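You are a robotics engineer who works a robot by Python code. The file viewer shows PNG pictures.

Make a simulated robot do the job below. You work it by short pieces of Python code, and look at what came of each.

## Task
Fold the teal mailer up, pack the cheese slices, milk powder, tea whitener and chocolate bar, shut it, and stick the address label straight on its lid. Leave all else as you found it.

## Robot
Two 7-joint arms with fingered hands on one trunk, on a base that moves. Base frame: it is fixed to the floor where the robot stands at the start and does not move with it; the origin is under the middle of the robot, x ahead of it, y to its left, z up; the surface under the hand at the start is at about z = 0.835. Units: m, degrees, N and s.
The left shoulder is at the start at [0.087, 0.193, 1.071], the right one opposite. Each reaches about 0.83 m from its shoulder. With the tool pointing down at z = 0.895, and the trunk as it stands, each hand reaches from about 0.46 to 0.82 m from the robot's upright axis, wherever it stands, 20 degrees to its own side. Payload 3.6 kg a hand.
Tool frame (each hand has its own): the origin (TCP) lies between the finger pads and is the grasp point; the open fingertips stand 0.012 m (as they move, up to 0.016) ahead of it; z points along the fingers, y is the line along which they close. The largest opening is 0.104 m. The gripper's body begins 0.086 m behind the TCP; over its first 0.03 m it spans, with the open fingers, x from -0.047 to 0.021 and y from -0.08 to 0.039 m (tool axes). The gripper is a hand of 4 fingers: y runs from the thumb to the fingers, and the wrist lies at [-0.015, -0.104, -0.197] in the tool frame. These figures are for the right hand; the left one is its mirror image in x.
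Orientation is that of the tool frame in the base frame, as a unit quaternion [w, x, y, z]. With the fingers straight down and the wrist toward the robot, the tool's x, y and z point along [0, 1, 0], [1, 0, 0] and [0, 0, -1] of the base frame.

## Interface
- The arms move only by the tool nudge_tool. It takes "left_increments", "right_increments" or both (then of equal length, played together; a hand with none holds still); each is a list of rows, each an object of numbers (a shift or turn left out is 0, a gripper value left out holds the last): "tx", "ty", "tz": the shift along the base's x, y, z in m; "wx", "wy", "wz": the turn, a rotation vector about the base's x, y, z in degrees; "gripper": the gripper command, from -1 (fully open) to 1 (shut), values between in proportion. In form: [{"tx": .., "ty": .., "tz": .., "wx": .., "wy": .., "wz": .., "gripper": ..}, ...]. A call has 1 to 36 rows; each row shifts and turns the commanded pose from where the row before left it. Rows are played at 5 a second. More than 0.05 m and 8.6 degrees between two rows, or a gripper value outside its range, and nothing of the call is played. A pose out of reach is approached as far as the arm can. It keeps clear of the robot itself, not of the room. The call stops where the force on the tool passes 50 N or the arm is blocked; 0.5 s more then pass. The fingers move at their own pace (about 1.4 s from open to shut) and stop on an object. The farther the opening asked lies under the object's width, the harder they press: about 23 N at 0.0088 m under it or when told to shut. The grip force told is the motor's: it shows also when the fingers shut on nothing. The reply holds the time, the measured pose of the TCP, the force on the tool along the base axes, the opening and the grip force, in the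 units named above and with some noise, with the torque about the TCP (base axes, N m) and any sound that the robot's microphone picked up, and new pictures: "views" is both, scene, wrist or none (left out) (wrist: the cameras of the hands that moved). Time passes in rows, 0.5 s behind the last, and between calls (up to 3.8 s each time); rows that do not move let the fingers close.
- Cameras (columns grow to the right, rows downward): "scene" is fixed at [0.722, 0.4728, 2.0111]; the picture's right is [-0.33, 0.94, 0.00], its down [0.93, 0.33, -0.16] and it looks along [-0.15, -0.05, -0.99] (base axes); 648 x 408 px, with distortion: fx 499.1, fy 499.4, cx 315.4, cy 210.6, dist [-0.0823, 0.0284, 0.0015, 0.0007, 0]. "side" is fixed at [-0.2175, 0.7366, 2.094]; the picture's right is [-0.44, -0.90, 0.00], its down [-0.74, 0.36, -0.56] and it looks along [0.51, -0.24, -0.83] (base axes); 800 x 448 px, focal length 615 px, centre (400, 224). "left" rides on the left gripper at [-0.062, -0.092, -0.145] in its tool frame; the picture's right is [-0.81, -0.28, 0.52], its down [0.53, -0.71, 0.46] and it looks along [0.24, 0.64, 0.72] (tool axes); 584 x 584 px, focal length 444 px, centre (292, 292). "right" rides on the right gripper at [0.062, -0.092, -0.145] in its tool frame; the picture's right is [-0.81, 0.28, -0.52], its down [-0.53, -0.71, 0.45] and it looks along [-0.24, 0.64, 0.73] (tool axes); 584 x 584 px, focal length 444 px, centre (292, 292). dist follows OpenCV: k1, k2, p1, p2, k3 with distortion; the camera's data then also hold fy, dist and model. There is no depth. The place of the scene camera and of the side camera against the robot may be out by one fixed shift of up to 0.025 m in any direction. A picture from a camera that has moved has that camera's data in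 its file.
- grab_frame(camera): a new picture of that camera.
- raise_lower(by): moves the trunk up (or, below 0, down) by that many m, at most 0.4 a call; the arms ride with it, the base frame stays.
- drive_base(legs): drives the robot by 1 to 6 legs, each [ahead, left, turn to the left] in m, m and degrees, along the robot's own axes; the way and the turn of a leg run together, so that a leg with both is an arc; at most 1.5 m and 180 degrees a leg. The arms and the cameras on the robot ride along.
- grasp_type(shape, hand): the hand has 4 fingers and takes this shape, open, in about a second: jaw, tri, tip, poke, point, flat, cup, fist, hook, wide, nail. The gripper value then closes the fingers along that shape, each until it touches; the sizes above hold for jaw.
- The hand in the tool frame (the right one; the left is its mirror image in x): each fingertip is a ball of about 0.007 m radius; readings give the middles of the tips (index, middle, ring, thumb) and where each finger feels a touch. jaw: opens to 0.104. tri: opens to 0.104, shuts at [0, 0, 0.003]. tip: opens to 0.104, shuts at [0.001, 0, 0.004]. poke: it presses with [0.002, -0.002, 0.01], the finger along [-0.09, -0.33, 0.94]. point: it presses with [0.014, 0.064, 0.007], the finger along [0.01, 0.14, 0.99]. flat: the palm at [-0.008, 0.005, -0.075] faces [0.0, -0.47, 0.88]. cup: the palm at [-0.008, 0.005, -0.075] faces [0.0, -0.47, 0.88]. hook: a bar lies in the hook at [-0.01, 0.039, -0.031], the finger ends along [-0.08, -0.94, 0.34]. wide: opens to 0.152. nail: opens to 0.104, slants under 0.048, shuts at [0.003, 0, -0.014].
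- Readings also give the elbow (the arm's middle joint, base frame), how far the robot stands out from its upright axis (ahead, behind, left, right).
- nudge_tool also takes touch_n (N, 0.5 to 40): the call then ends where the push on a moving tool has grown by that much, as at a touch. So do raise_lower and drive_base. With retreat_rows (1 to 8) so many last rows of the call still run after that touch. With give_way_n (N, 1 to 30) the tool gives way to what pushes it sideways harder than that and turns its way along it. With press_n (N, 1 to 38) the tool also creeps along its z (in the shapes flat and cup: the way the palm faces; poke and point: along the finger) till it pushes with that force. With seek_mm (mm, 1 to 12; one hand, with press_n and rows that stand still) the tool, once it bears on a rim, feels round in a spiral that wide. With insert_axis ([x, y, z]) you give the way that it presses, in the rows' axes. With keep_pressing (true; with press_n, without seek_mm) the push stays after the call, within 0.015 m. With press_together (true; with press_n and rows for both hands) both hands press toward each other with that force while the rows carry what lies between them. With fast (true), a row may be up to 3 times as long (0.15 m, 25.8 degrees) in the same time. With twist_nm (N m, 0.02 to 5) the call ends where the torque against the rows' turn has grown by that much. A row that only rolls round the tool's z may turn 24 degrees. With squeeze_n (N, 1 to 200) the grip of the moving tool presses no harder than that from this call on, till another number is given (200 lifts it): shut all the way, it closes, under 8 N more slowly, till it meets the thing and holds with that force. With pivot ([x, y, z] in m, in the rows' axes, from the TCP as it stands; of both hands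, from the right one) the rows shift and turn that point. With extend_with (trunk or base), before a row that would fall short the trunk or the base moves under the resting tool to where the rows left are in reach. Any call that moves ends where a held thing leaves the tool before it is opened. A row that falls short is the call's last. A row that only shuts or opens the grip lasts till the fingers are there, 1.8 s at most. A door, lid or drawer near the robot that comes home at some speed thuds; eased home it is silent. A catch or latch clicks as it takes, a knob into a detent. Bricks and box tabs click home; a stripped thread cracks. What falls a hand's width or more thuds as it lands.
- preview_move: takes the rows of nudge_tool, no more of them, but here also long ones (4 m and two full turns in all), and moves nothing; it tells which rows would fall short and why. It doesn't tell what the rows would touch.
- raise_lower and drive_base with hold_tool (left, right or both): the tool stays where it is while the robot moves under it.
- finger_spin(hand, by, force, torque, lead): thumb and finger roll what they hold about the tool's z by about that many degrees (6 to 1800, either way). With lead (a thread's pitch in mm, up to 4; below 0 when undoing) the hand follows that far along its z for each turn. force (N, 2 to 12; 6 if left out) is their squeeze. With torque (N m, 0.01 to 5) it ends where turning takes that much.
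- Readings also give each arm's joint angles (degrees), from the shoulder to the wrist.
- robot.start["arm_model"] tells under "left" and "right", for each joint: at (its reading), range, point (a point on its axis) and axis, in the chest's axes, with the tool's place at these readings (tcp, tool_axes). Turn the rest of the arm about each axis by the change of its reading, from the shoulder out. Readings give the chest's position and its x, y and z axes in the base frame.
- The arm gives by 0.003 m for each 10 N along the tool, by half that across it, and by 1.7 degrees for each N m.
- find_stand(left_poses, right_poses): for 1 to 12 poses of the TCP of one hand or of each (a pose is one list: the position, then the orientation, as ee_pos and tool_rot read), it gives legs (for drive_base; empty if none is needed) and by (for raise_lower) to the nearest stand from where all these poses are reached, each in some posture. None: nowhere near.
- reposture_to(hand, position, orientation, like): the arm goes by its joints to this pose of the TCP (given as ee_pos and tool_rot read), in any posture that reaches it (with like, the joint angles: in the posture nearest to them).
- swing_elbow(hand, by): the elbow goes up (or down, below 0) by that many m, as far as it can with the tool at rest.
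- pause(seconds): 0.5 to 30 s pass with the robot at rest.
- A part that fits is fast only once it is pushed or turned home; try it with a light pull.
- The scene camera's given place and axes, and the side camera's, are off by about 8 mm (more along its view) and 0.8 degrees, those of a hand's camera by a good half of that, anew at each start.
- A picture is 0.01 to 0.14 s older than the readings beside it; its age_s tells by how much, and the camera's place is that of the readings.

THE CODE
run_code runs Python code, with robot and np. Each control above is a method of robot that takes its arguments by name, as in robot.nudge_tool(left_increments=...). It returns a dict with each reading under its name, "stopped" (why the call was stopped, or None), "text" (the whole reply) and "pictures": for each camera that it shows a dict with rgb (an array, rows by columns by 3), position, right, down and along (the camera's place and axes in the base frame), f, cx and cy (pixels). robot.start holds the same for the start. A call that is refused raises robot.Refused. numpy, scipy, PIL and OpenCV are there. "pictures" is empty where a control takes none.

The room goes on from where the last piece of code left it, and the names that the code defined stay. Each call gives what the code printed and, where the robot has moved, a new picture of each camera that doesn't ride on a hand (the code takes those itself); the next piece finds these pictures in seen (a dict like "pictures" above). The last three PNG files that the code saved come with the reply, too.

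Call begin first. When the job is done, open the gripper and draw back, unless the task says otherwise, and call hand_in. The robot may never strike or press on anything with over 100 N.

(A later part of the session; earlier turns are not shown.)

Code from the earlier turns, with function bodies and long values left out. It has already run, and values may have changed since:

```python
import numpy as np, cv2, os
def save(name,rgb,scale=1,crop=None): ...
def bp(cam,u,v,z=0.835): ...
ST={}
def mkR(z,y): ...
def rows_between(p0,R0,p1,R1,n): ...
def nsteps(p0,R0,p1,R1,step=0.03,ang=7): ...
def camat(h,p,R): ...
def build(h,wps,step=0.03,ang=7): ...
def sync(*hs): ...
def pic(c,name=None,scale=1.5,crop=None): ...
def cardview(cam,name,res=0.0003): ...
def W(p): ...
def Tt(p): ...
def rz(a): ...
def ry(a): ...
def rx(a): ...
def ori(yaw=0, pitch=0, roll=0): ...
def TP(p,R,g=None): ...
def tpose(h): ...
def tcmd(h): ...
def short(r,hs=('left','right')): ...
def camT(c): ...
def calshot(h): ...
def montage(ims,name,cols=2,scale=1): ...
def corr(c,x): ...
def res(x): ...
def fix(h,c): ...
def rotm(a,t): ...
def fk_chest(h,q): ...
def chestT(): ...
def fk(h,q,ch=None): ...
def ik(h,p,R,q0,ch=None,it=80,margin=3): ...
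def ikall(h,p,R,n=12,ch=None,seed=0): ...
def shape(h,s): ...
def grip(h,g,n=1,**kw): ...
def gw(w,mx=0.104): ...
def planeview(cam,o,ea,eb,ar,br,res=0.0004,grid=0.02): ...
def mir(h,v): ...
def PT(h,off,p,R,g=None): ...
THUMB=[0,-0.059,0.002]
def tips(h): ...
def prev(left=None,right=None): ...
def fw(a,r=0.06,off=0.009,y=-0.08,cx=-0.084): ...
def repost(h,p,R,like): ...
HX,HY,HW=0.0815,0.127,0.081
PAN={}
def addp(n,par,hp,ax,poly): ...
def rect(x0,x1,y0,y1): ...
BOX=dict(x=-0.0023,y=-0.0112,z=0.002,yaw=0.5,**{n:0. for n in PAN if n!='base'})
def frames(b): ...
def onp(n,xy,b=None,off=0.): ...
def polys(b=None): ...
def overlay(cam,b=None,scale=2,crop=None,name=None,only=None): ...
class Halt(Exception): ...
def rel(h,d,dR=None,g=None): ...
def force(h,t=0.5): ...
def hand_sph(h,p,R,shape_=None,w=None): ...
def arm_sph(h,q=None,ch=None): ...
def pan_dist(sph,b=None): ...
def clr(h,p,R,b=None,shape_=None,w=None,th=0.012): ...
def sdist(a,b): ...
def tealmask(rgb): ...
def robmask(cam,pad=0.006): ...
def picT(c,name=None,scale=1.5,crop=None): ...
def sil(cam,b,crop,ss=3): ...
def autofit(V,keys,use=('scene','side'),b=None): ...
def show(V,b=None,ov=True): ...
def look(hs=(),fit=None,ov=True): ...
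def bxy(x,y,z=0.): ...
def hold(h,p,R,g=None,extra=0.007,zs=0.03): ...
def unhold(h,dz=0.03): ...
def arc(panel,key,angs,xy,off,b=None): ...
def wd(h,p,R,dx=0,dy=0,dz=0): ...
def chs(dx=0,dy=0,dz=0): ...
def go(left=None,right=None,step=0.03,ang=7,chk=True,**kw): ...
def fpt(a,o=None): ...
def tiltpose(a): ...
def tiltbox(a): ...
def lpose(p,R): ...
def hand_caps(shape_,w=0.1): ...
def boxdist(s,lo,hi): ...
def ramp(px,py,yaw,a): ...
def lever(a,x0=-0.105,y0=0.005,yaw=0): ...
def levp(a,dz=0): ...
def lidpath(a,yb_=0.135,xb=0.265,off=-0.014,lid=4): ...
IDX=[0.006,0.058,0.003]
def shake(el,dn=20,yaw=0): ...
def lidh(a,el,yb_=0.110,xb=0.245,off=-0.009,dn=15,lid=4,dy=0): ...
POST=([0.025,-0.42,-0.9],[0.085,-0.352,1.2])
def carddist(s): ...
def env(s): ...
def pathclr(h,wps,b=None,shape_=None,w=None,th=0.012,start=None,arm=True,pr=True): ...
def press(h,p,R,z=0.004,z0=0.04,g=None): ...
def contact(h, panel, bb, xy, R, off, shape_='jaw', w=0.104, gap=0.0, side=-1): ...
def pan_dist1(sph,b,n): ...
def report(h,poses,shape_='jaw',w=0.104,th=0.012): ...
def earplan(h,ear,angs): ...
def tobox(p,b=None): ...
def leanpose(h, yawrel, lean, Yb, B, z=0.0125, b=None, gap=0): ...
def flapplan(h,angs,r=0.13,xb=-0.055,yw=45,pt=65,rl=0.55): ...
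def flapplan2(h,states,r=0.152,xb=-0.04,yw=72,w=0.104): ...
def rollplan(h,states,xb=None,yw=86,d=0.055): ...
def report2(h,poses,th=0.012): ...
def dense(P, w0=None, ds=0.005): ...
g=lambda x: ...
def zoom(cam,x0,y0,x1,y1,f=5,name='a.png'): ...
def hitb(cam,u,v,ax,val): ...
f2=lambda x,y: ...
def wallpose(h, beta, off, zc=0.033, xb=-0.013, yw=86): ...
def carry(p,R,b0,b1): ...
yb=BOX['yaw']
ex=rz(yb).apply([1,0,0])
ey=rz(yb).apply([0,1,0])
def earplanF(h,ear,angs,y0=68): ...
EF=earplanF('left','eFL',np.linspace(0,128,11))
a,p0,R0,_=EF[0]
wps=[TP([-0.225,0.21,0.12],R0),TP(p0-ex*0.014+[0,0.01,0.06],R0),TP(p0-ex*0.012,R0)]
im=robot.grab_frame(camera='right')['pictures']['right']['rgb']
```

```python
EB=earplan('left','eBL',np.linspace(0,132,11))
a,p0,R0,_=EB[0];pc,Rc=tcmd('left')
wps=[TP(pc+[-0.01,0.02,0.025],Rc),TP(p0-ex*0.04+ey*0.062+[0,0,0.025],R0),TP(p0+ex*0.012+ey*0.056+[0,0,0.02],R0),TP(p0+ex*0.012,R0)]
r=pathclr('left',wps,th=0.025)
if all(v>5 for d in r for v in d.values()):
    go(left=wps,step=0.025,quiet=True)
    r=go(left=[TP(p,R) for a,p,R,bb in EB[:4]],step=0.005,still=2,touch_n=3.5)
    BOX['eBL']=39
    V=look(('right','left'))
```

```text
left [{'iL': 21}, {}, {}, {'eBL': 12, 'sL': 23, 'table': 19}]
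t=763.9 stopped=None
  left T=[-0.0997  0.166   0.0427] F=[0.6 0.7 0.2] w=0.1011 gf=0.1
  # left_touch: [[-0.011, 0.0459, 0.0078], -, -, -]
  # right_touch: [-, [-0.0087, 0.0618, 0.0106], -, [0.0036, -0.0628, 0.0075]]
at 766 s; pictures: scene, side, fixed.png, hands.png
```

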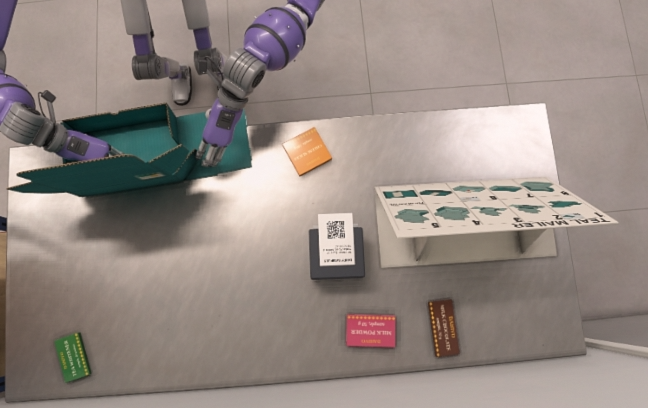

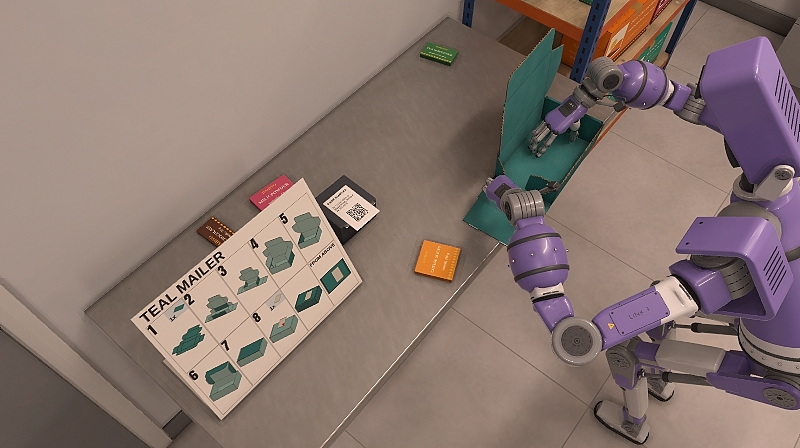

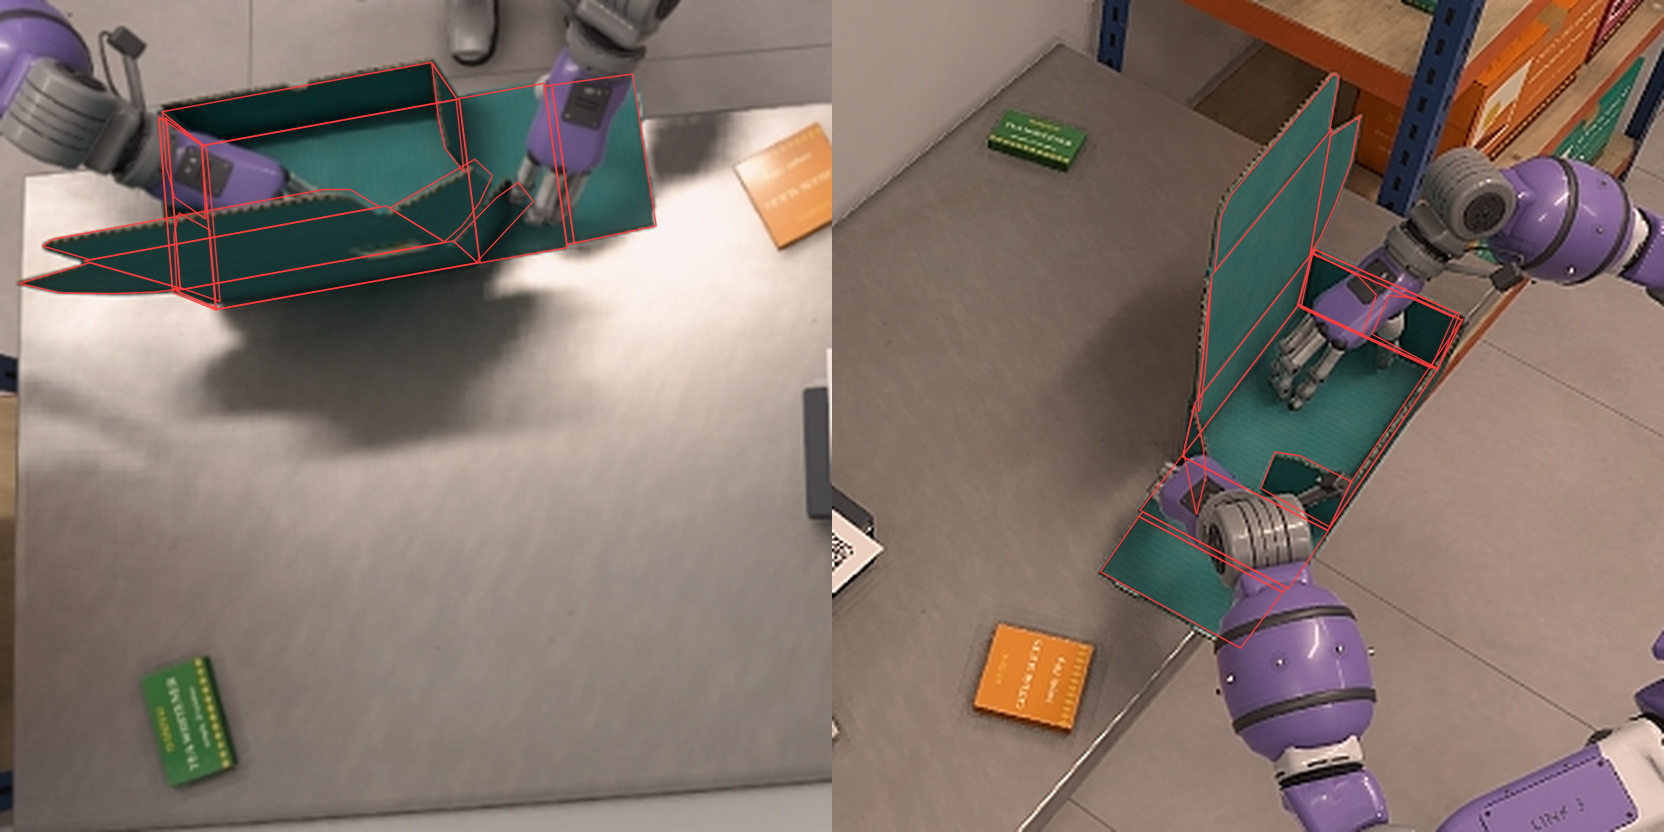

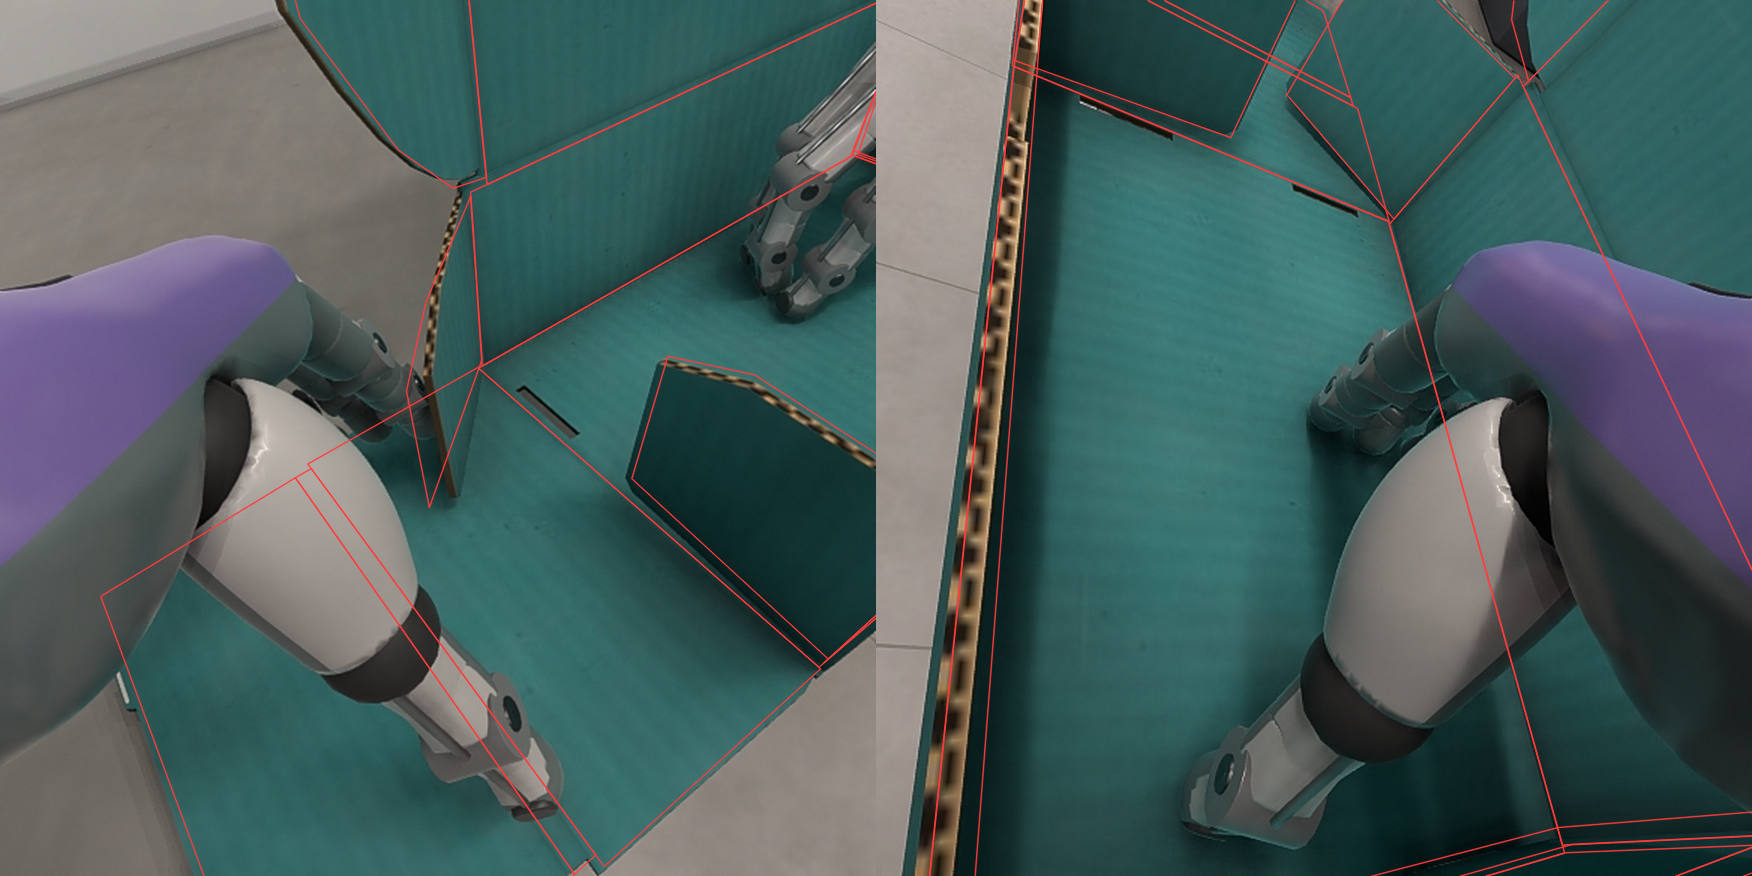

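```python
r=go(left=[TP(p,R) for a,p,R,bb in EB[4:]],step=0.006,still=3,touch_n=4)
im=robot.grab_frame(camera='right')['pictures']['right']['rgb']
if not r['stopped']:
    go(left=[TP(p,R) for a,p,R,bb in EB[9:5:-1]],step=0.012,quiet=True)
    go(left=rel('left',ey*0.025),still=2)
BOX['eBL']=90;BOX['B']=88;BOX['lid']=-1
V=look(('right','left'));save('a.png',im)
```

```text
t=772.3 stopped=None
  left T=[-0.1006  0.114   0.0316] F=[-0.4  1.1  0.3] w=0.1029 gf=0.0
  # left_touch: [-, [0.0108, 0.0725, -0.0125], -, -]
  # right_touch: [-, [-0.0082, 0.0625, 0.0108], -, [0.0052, -0.0628, 0.0078]]
t=776.2 stopped=None
  left T=[-0.1171  0.1767  0.0361] F=[ 0.1  0.3 -0.2] w=0.1029 gf=0.0
  # right_touch: [-, [-0.0079, 0.0618, 0.0125], -, [0.0054, -0.0628, 0.0084]]
at 779 s; pictures: scene, side, fixed.png, hands.png, a.png
```

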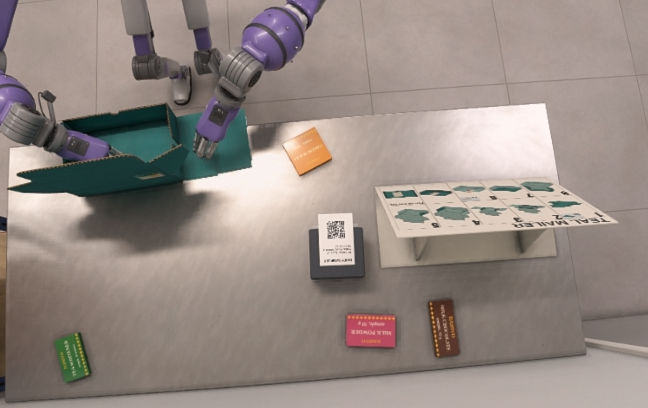

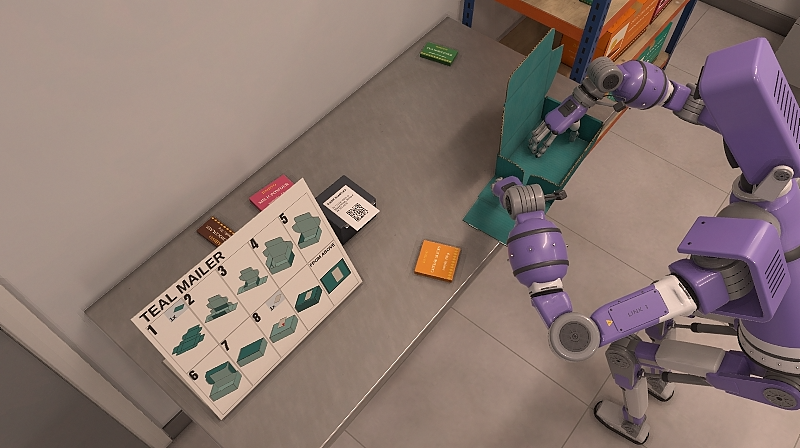

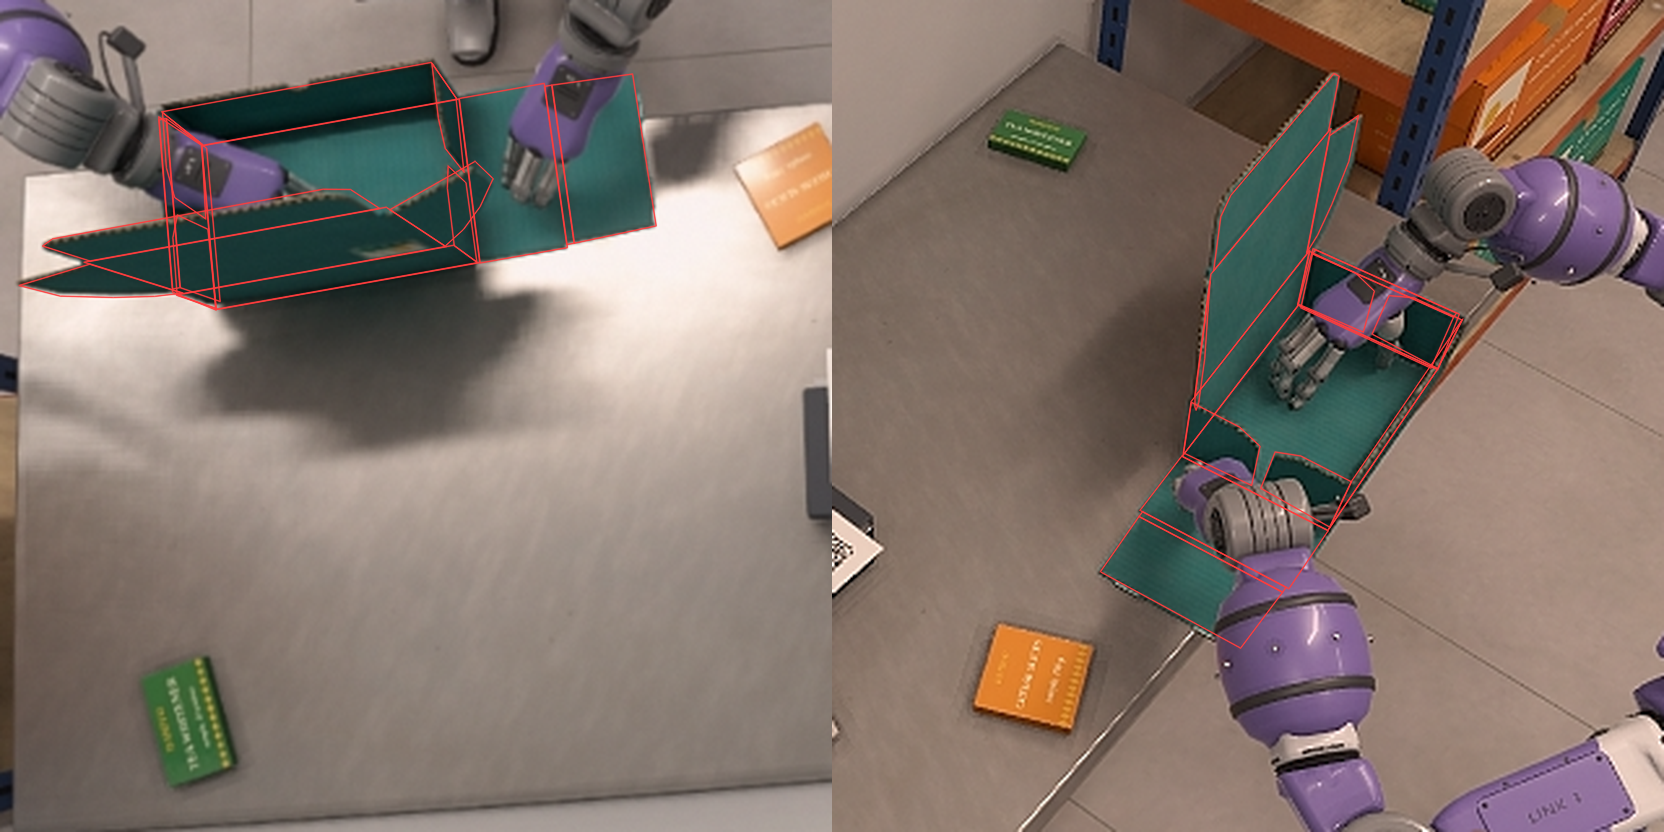

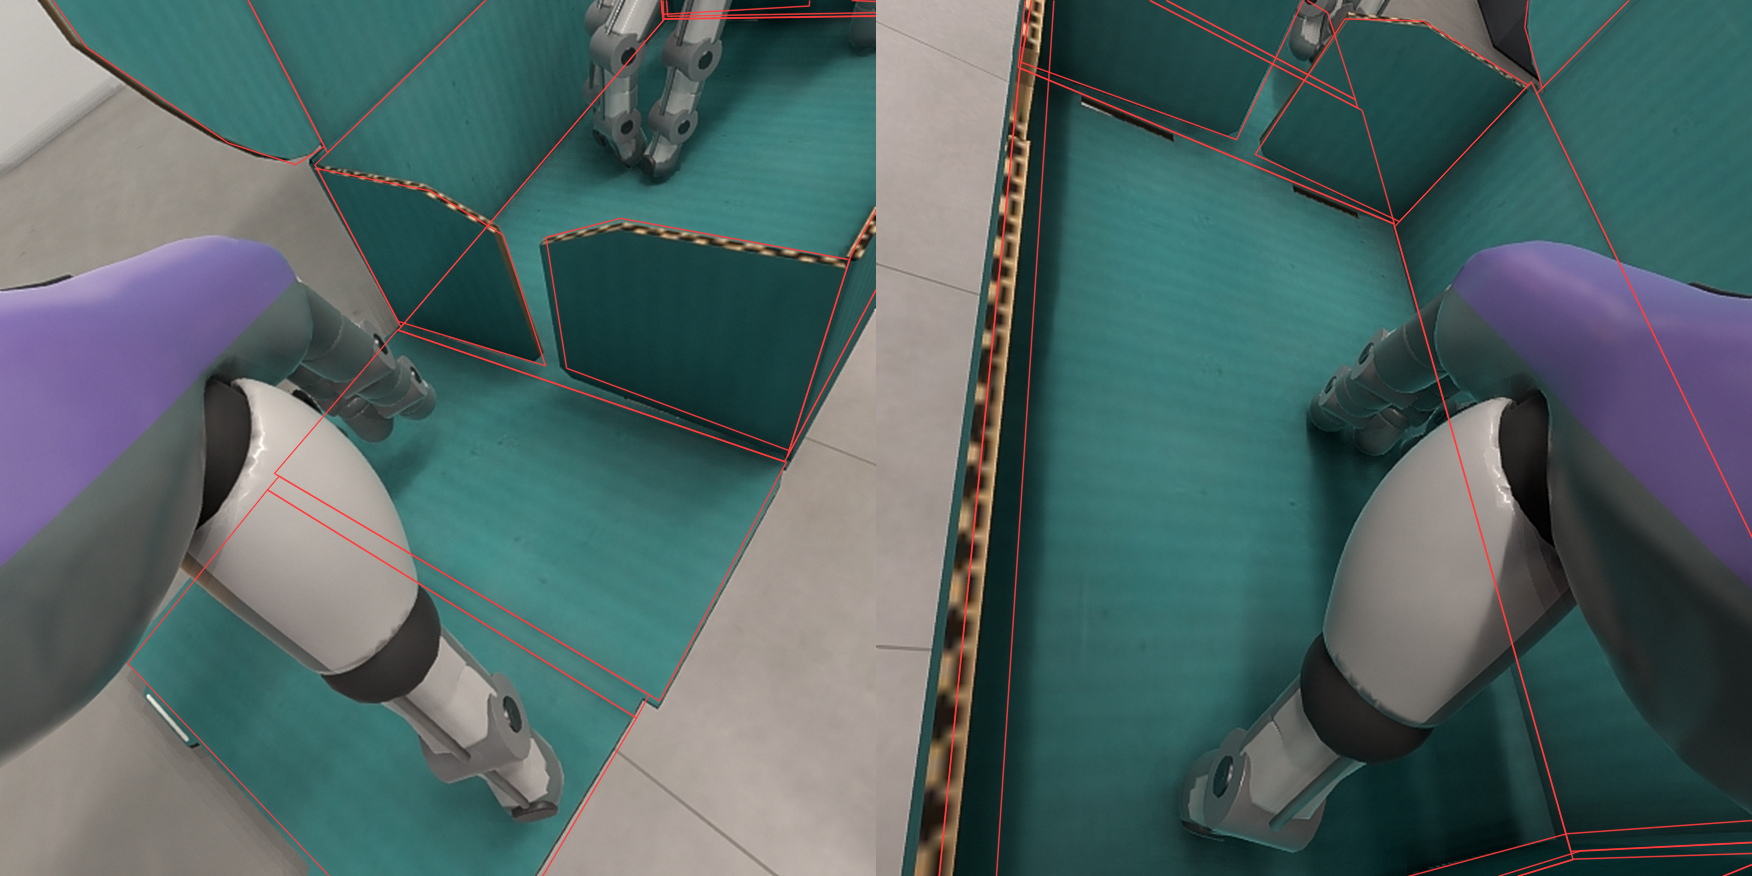

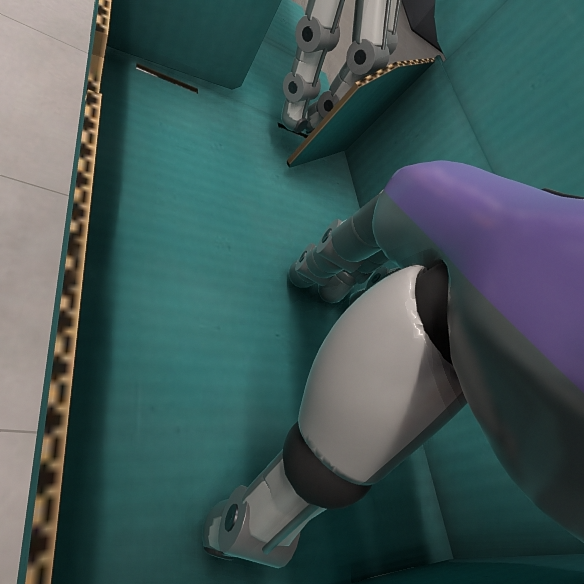

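```python
WP=[]
for a,l in((27,-1),(15,-7),(3,-12),(-8,-16),(-16,-19)):
    bb=dict(BOX,wL=a,lid=l);R=ori(yb-12,25)
    WP.append(((a,l),contact('left','wL',bb,(0.1625+0.055,0.118+0.028),R,IDX,side=1),R,bb))
report('left',WP,th=0.03)
for a,p,R,bb in WP:
    Rp,t=frames(bb)['wL'];s=hand_sph('left',p,R,'jaw',0.104);d=pan_dist(s,bb)['wL'];print(a,((s[d[1],:3]-t)@Rp-[0.1625,0.118,0]).round(3))
a,p0,R0,_=WP[0];pc,Rc=tcmd('left')
wps=[TP(pc+[0,0.005,0.10],Rc),TP(p0-ex*0.012+[0,0.005,0.01],R0),TP(p0,R0)]
pathclr('left',wps,th=0.025);prev(left=wps+[TP(p,R) for a,p,R,bb in WP])
```

```text
(27, -1) [-0.096  0.112  0.118] {'eFL': 24, 'wL': 0} {} 0.289
(15, -7) [-0.082  0.123  0.12 ] {'lid': 28, 'wL': 0} {} 0.302
(3, -12) [-0.066  0.13   0.119] {'lid': 24, 'wL': 0} {} 0.318
(-8, -16) [-0.05   0.134  0.116] {'lid': 21, 'wL': 0} {} 0.333
(-16, -19) [-0.042  0.135  0.113] {'lid': 19, 'wL': 0} {} 0.341
(27, -1) [0.056 0.054 0.009]
(15, -7) [0.057 0.058 0.009]
(3, -12) [0.057 0.061 0.009]
(-8, -16) [0.058 0.062 0.009]
(-16, -19) [0.056 0.028 0.009]
left [{'wL': 10}, {'wL': -2}, {'eFL': 24, 'wL': 1}]
every row is in reach
at 781 s; pictures: scene, side
```

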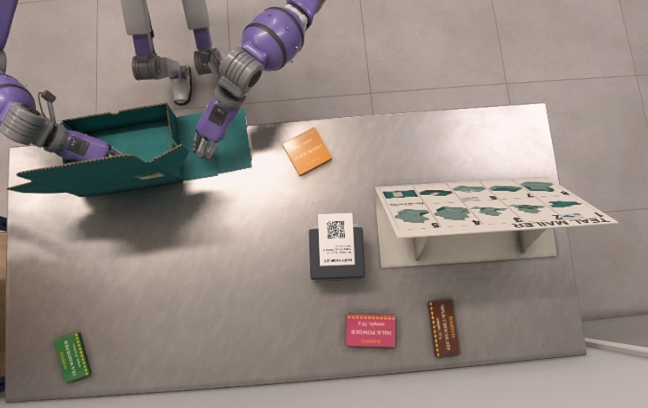

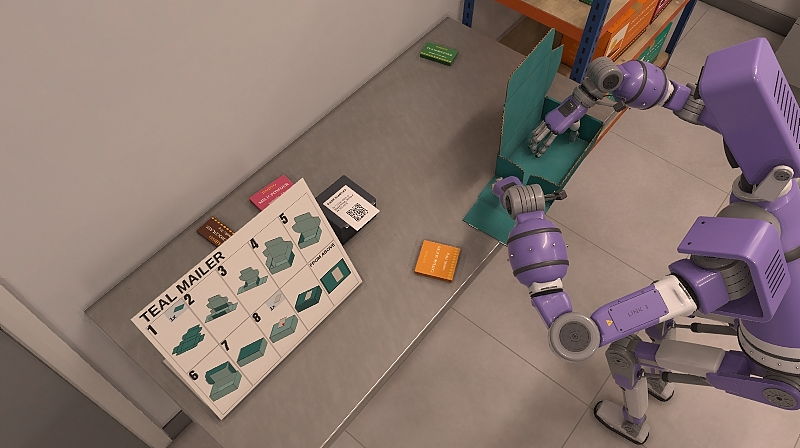

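```python
wps=[TP(pc+[-0.02,0.01,0.10],Rc),TP(p0-ex*0.028+[0,0.02,0.01],R0),TP(p0-ex*0.008,R0)]
r=pathclr('left',wps,th=0.025)
if all(v>4 for d in r for v in d.values()):
    go(left=wps,step=0.025,quiet=True)
    go(left=[TP(p,R) for a,p,R,bb in WP],step=0.008,still=2)
    BOX.update(wL=-10,lid=-20)
    V=look(('right','left'),fit=['B','lid','wL'])
```

```text
left [{}, {'wL': 18}, {'eFL': 24, 'wL': 8}]
  !! left off by [-0.0031  0.0011  0.0011], 0.5 deg
t=790.0 stopped=None
  left T=[-0.0451  0.1359  0.1141] F=[-2.   0.1  0.7] w=0.1033 gf=0.0
  # left_touch: [[-0.0096, 0.0636, 0.0073], -, -, -]
  # right_touch: [-, [-0.0075, 0.0616, 0.0114], -, [0.0038, -0.0626, 0.0086]]
{'B': 89.8515, 'lid': -13.3901, 'wL': -16.5897}
at 792 s; pictures: scene, side, fixed.png, hands.png
```

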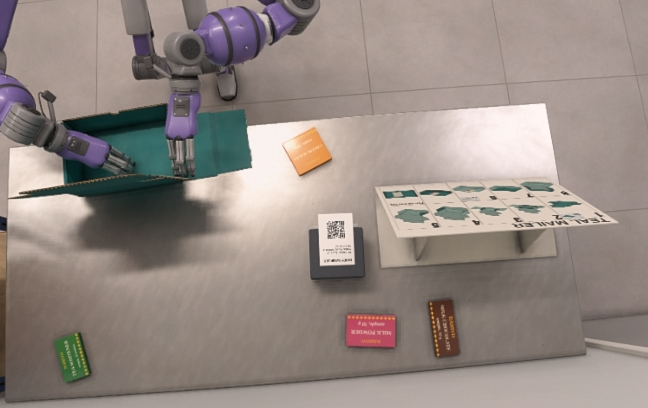

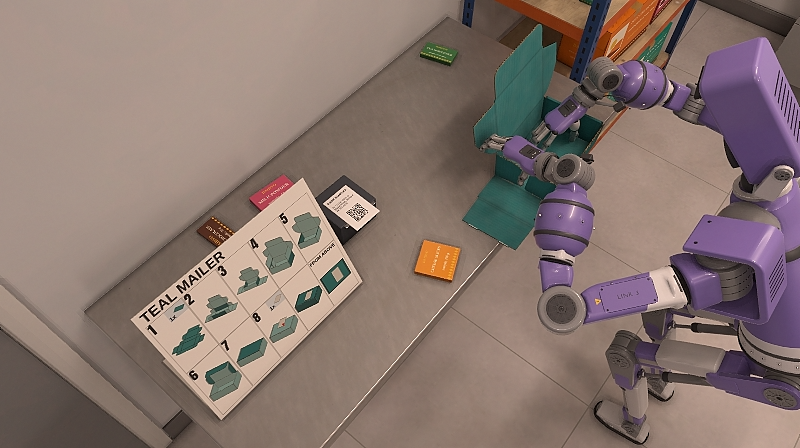

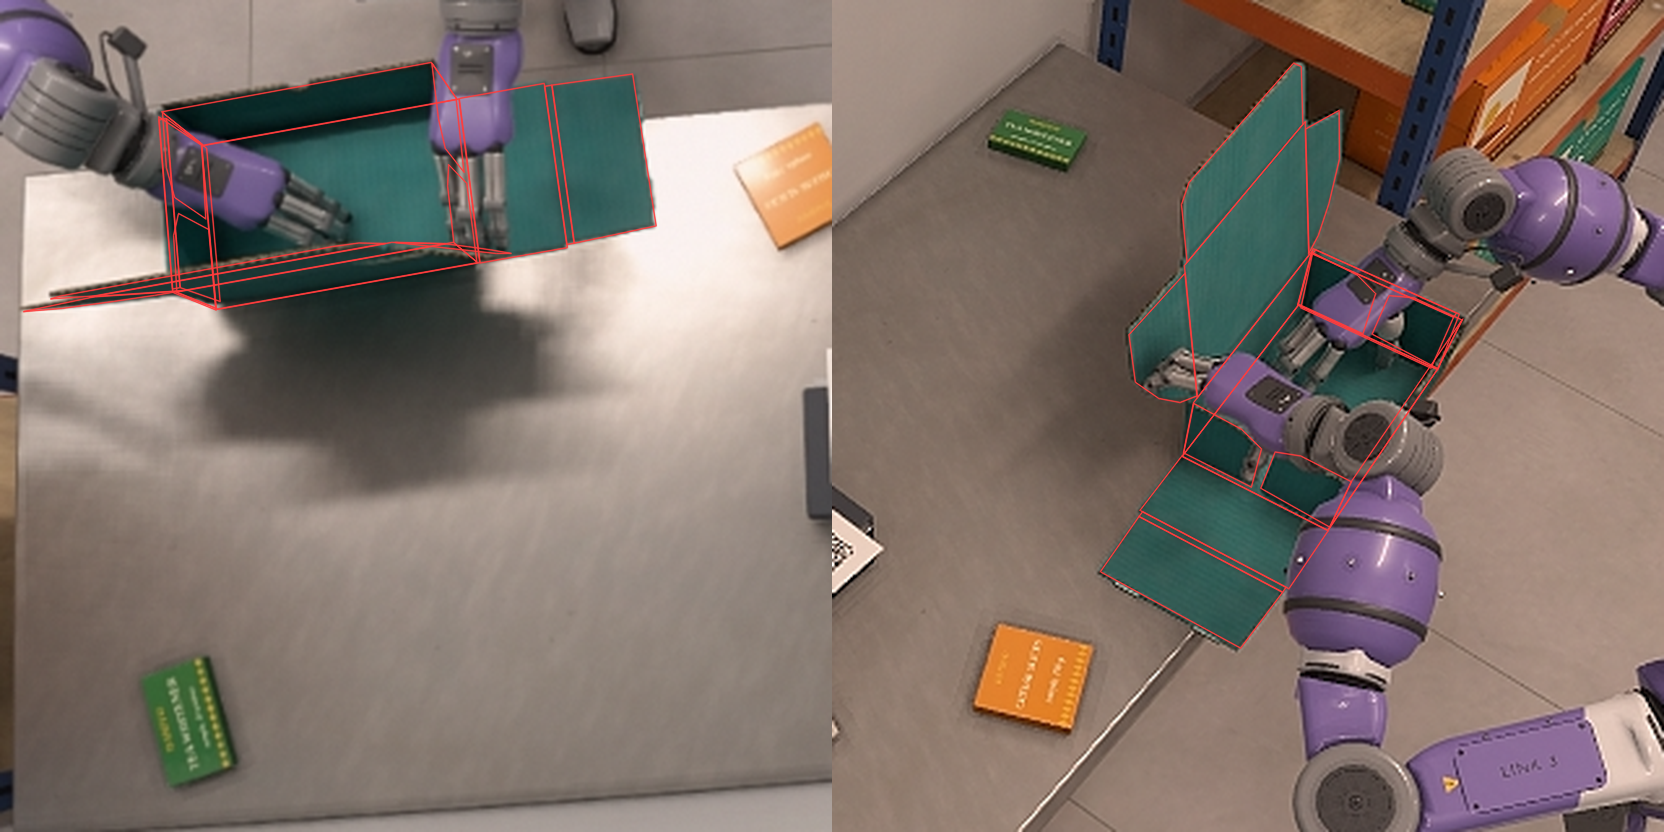

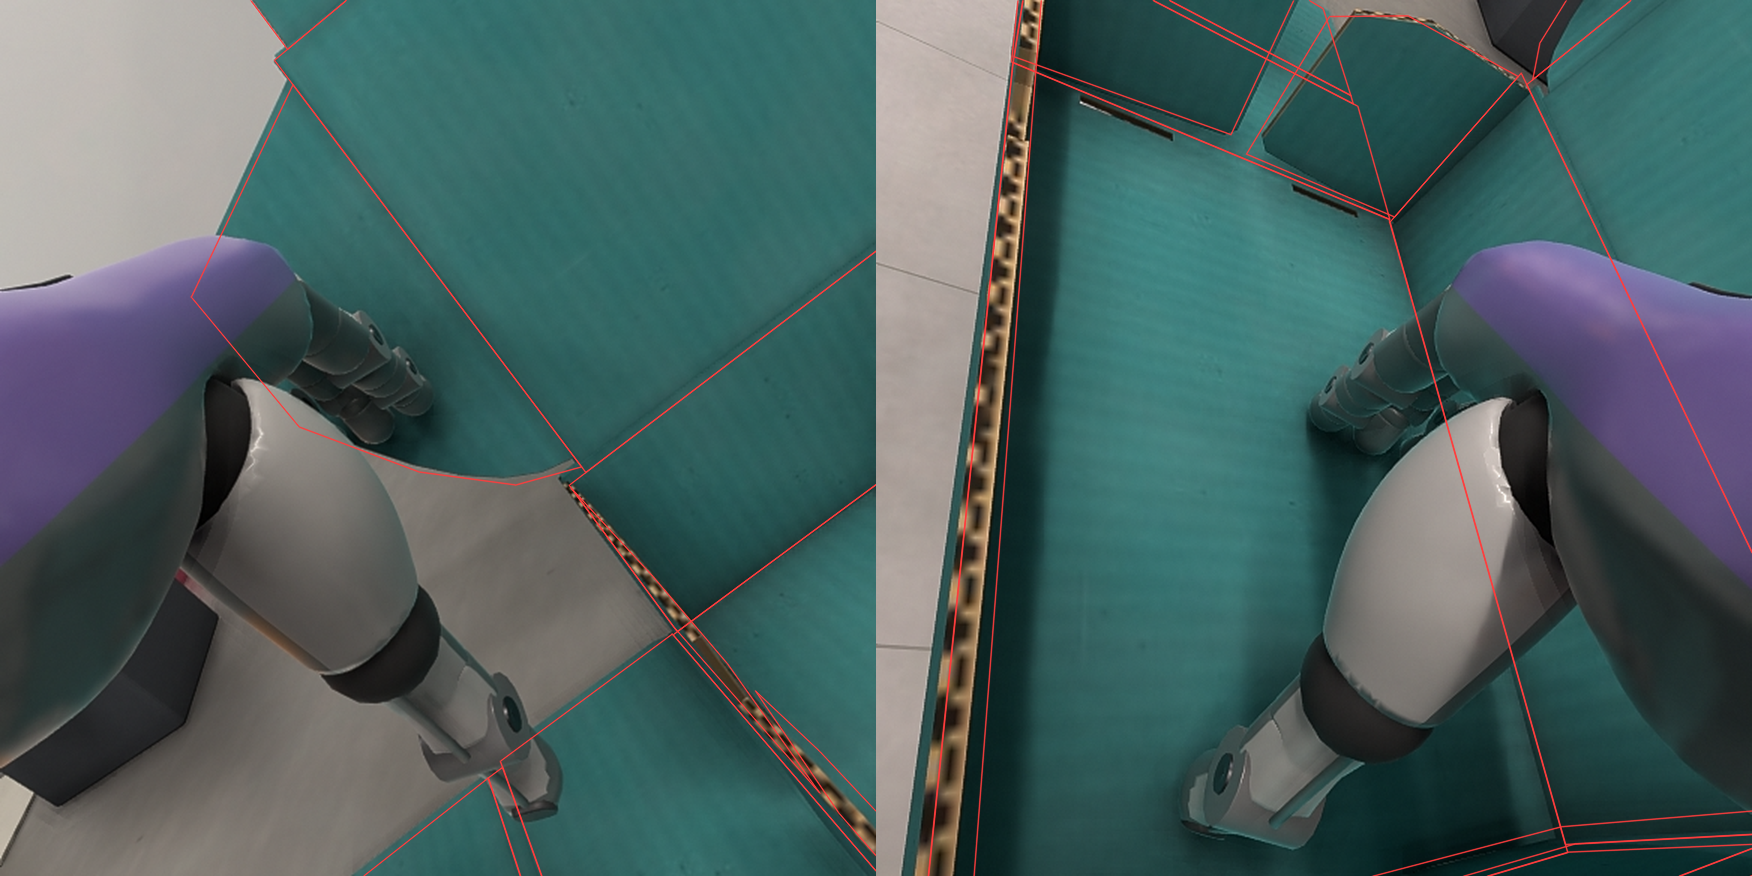

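```python
go(left=rel('left',ex*0.008),step=0.004,still=2,quiet=True)
go(left=rel('left',-ex*0.055+ey*0.02),step=0.012,still=2)
BOX.update(wL=0,lid=-6,B=88)
V=look(('right','left'),fit=['lid','wL'])
Rb,t=frames(BOX)['base'];print((np.array([onp('wL',q[:2]) for q in PAN['wL']['poly']])-t)@Rb)
```

```text
t=798.1 stopped=None
  left T=[-0.0907  0.152   0.1124] F=[-0.5 -0.   0.2] w=0.1039 gf=0.1
  # right_touch: [-, [-0.0079, 0.0615, 0.0108], -, [0.0051, -0.0621, 0.008]]
{'lid': -5.3943, 'wL': -7.0274}
[[0.0846486  0.118      0.08342987]
 [0.08821866 0.13983473 0.09002526]
 [0.09421186 0.16464693 0.11244035]
 [0.10213553 0.18945912 0.14973071]
 [0.1094713  0.18945912 0.20625669]
 [0.10382456 0.118      0.23119076]]
at 800 s; pictures: scene, side, fixed.png, hands.png
```

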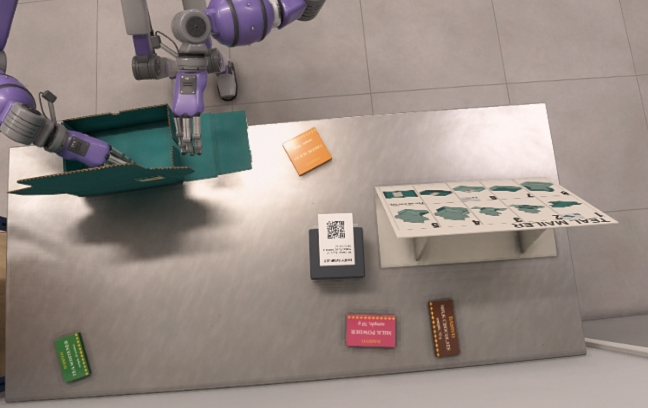

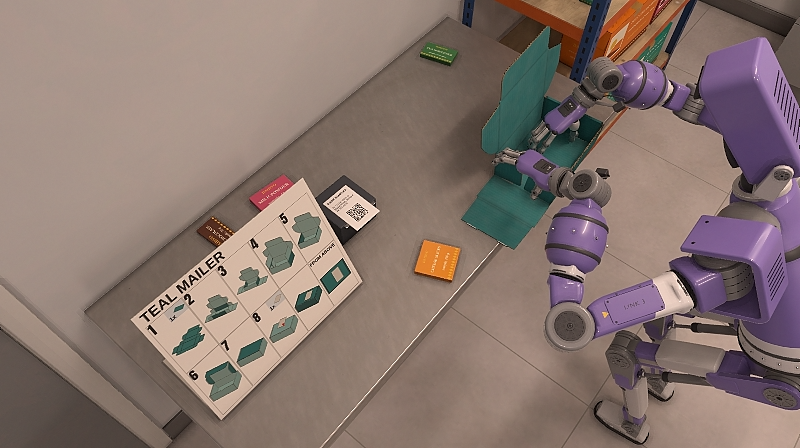

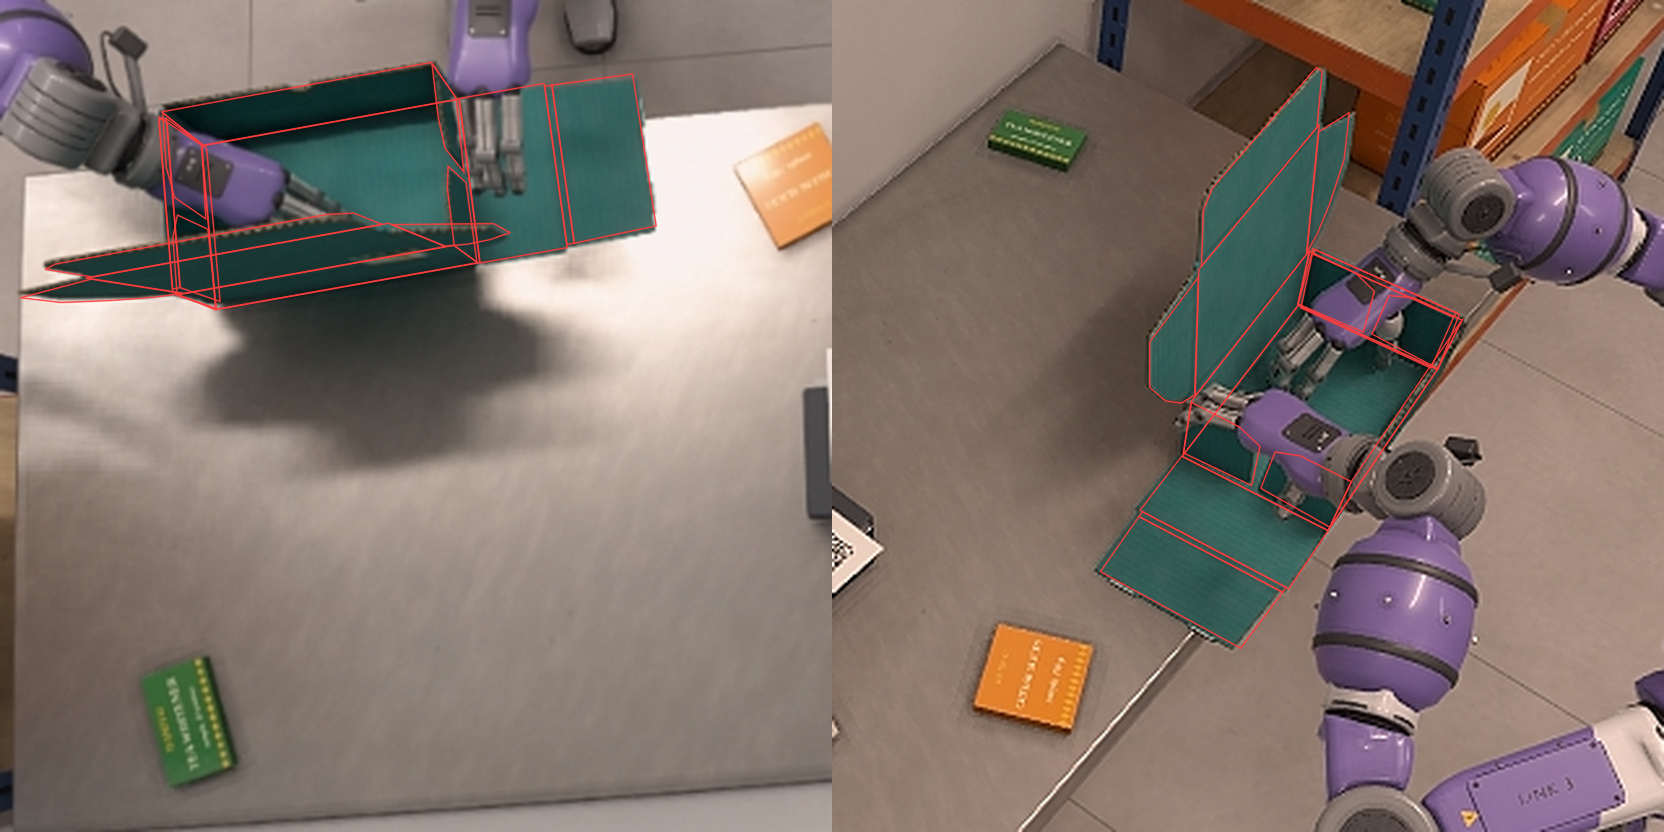

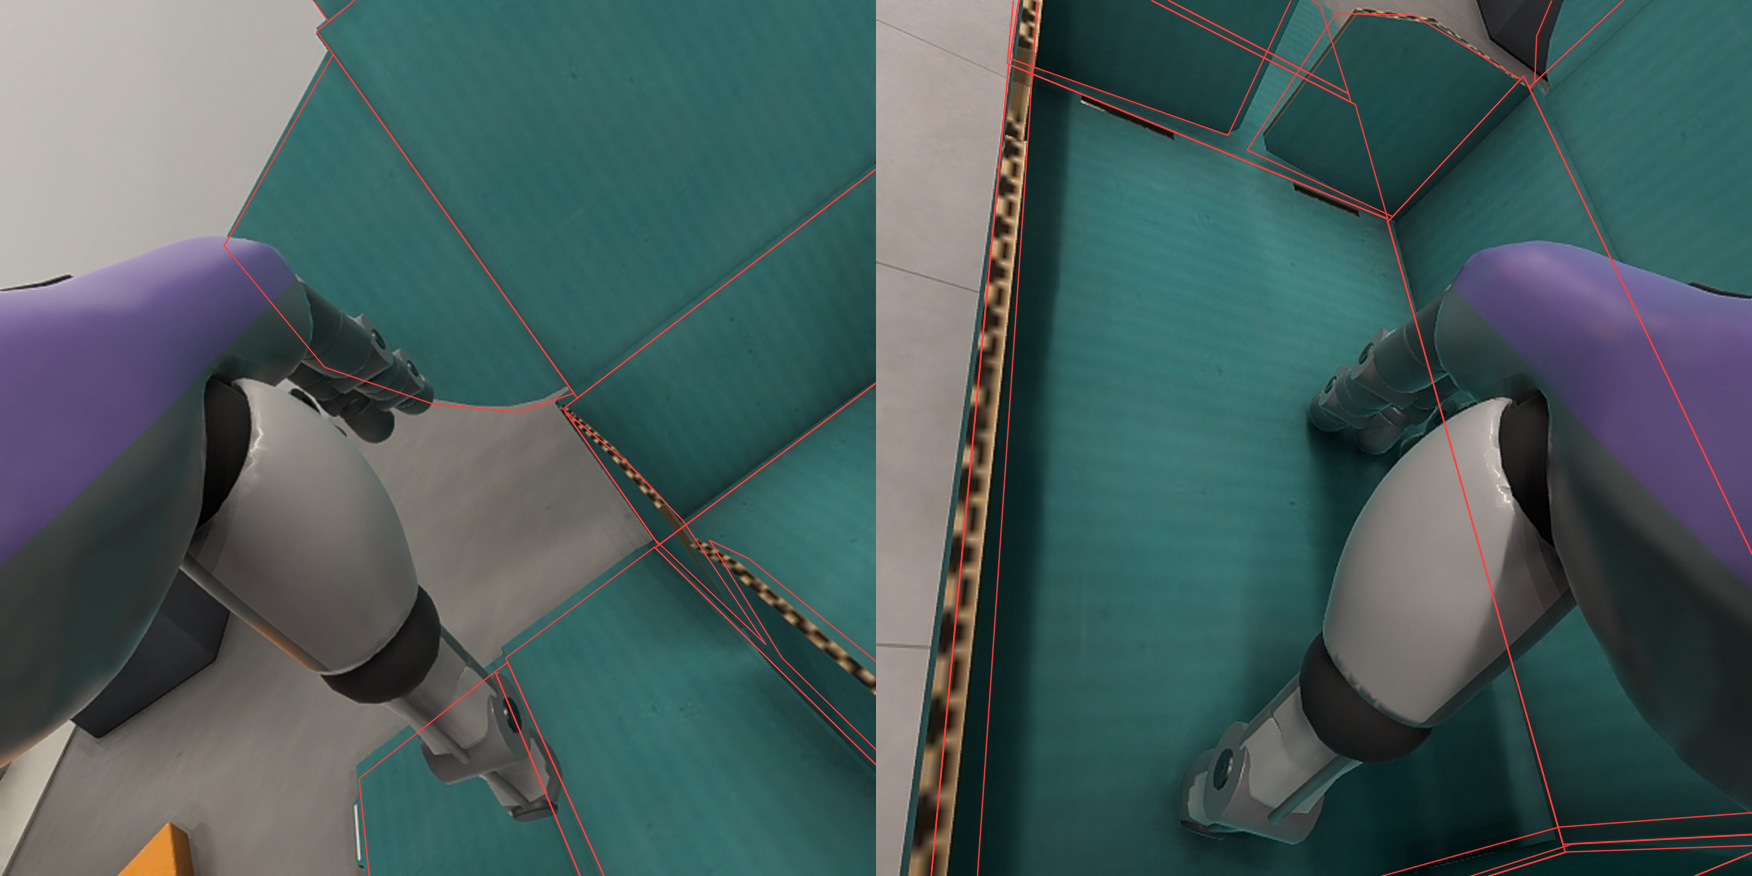

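```python
BOX.update(autofit(V,['x','y','yaw']))
yb=BOX['yaw'];ex=rz(yb).apply([1,0,0]);ey=rz(yb).apply([0,1,0])
CH=np.array([bp(V['scene'],u,v,0.02) for u,v in((283,144),(314,127),(332,157),(300,175))]);print(CH.round(3))
CHB=(np.r_[CH[:,:2].min(0),0],np.r_[CH[:,:2].max(0),0.025]);print(POST,CHB)
_env0=env
def env(s):
    d=_env0(s)
    if CHB is not None: d['cheese']=boxdist(s,*CHB)
    return d
FP=flapplan('left',np.linspace(0,30,4),r=0.152,xb=-0.056,yw=68,pt=64,rl=0.7)
a,p0,R0,_=FP[0];pc,Rc=tcmd('left');print(p0+R0.apply(mir('left',THUMB)))
wps=[TP(pc+[-0.04,0.05,0.02],ori(-30,25)),TP(p0+ey*0.045-ex*0.025+[0,0,0.05],R0),TP(p0+ey*0.045-ex*0.015+[0,0,-0.014],R0),TP(p0+[0,0,-0.014],R0)]
r=pathclr('left',wps,th=0.035);report('left',FP,th=0.03)
prev(left=wps+[TP(p,R) for a,p,R,bb in FP])
```

```text
{'x': -0.0793, 'y': -0.0328, 'yaw': 3.9311}
[[-0.071  0.347  0.02 ]
 [-0.107  0.426  0.02 ]
 [-0.028  0.462  0.02 ]
 [ 0.009  0.381  0.02 ]]
([0.025, -0.42, -0.9], [0.085, -0.352, 1.2]) (array([-0.10658553,  0.3474156 ,  0.        ]), array([0.00914448, 0.46155404, 0.025     ]))
[-0.15433653  0.24174126 -0.0245    ]
left [{}, {'iL': 29}, {'iL': 20}, {'iL': 6}]
0.0 [-0.144  0.22   0.029] {'iL': 0} {} 0.458
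10.0 [-0.144  0.216  0.055] {'iL': 0} {} 0.434
20.0 [-0.143  0.206  0.08 ] {'iL': 0} {} 0.412
30.0 [-0.142  0.192  0.103] {'iL': 0} {} 0.392
every row is in reach
at 803 s; pictures: scene, side
```

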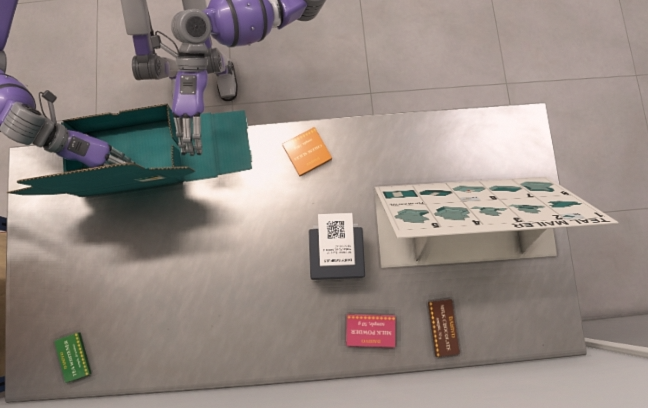

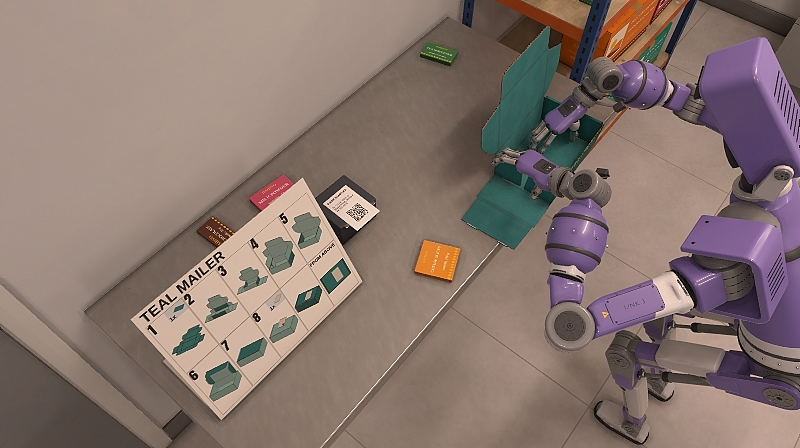

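```python
FP=flapplan('left',np.linspace(0,40,5),r=0.151,xb=-0.059,yw=68,pt=64,rl=0.7)
a,p0,R0,_=FP[0]
wps=[TP(pc+[-0.04,0.05,0.02],ori(-30,25)),TP(p0+ey*0.045-ex*0.025+[0,0,0.05],R0),TP(p0+ey*0.045-ex*0.015+[0,0,-0.016],R0),TP(p0+[0,0,-0.016],R0)]
go(left=wps[:3],step=0.025,quiet=True)
r=go(left=wps[3],step=0.008,still=1,touch_n=3)
if not r['stopped']:
    go(left=[TP(p,R) for a,p,R,bb in FP],step=0.012,still=2)
    BOX.update(sL=30,tL=10,iL=10)
print(ST['left_joint angles'])
V=look(('right','left'))
```

```text
t=812.5 stopped=None
  left T=[-0.1475  0.2193  0.0124] F=[0.5 0.3 0.3] w=0.1039 gf=0.1
  # right_touch: [-, [-0.008, 0.0616, 0.0117], -, [0.0042, -0.0623, 0.0082]]
t=816.9 stopped=None
  left T=[-0.1438  0.1742  0.1195] F=[ 0.3  0.2 -0.6] w=0.0960 gf=0.1
  # left_touch: [-, -, -, [-0.0034, -0.0472, -0.0201]]
  # right_touch: [-, [-0.0079, 0.0619, 0.011], -, [0.005, -0.0624, 0.0083]]
[55.1, 45.5, 5.3, 114.5, 103.7, -69.6, -45.8]
at 819 s; pictures: scene, side, fixed.png, hands.png
```

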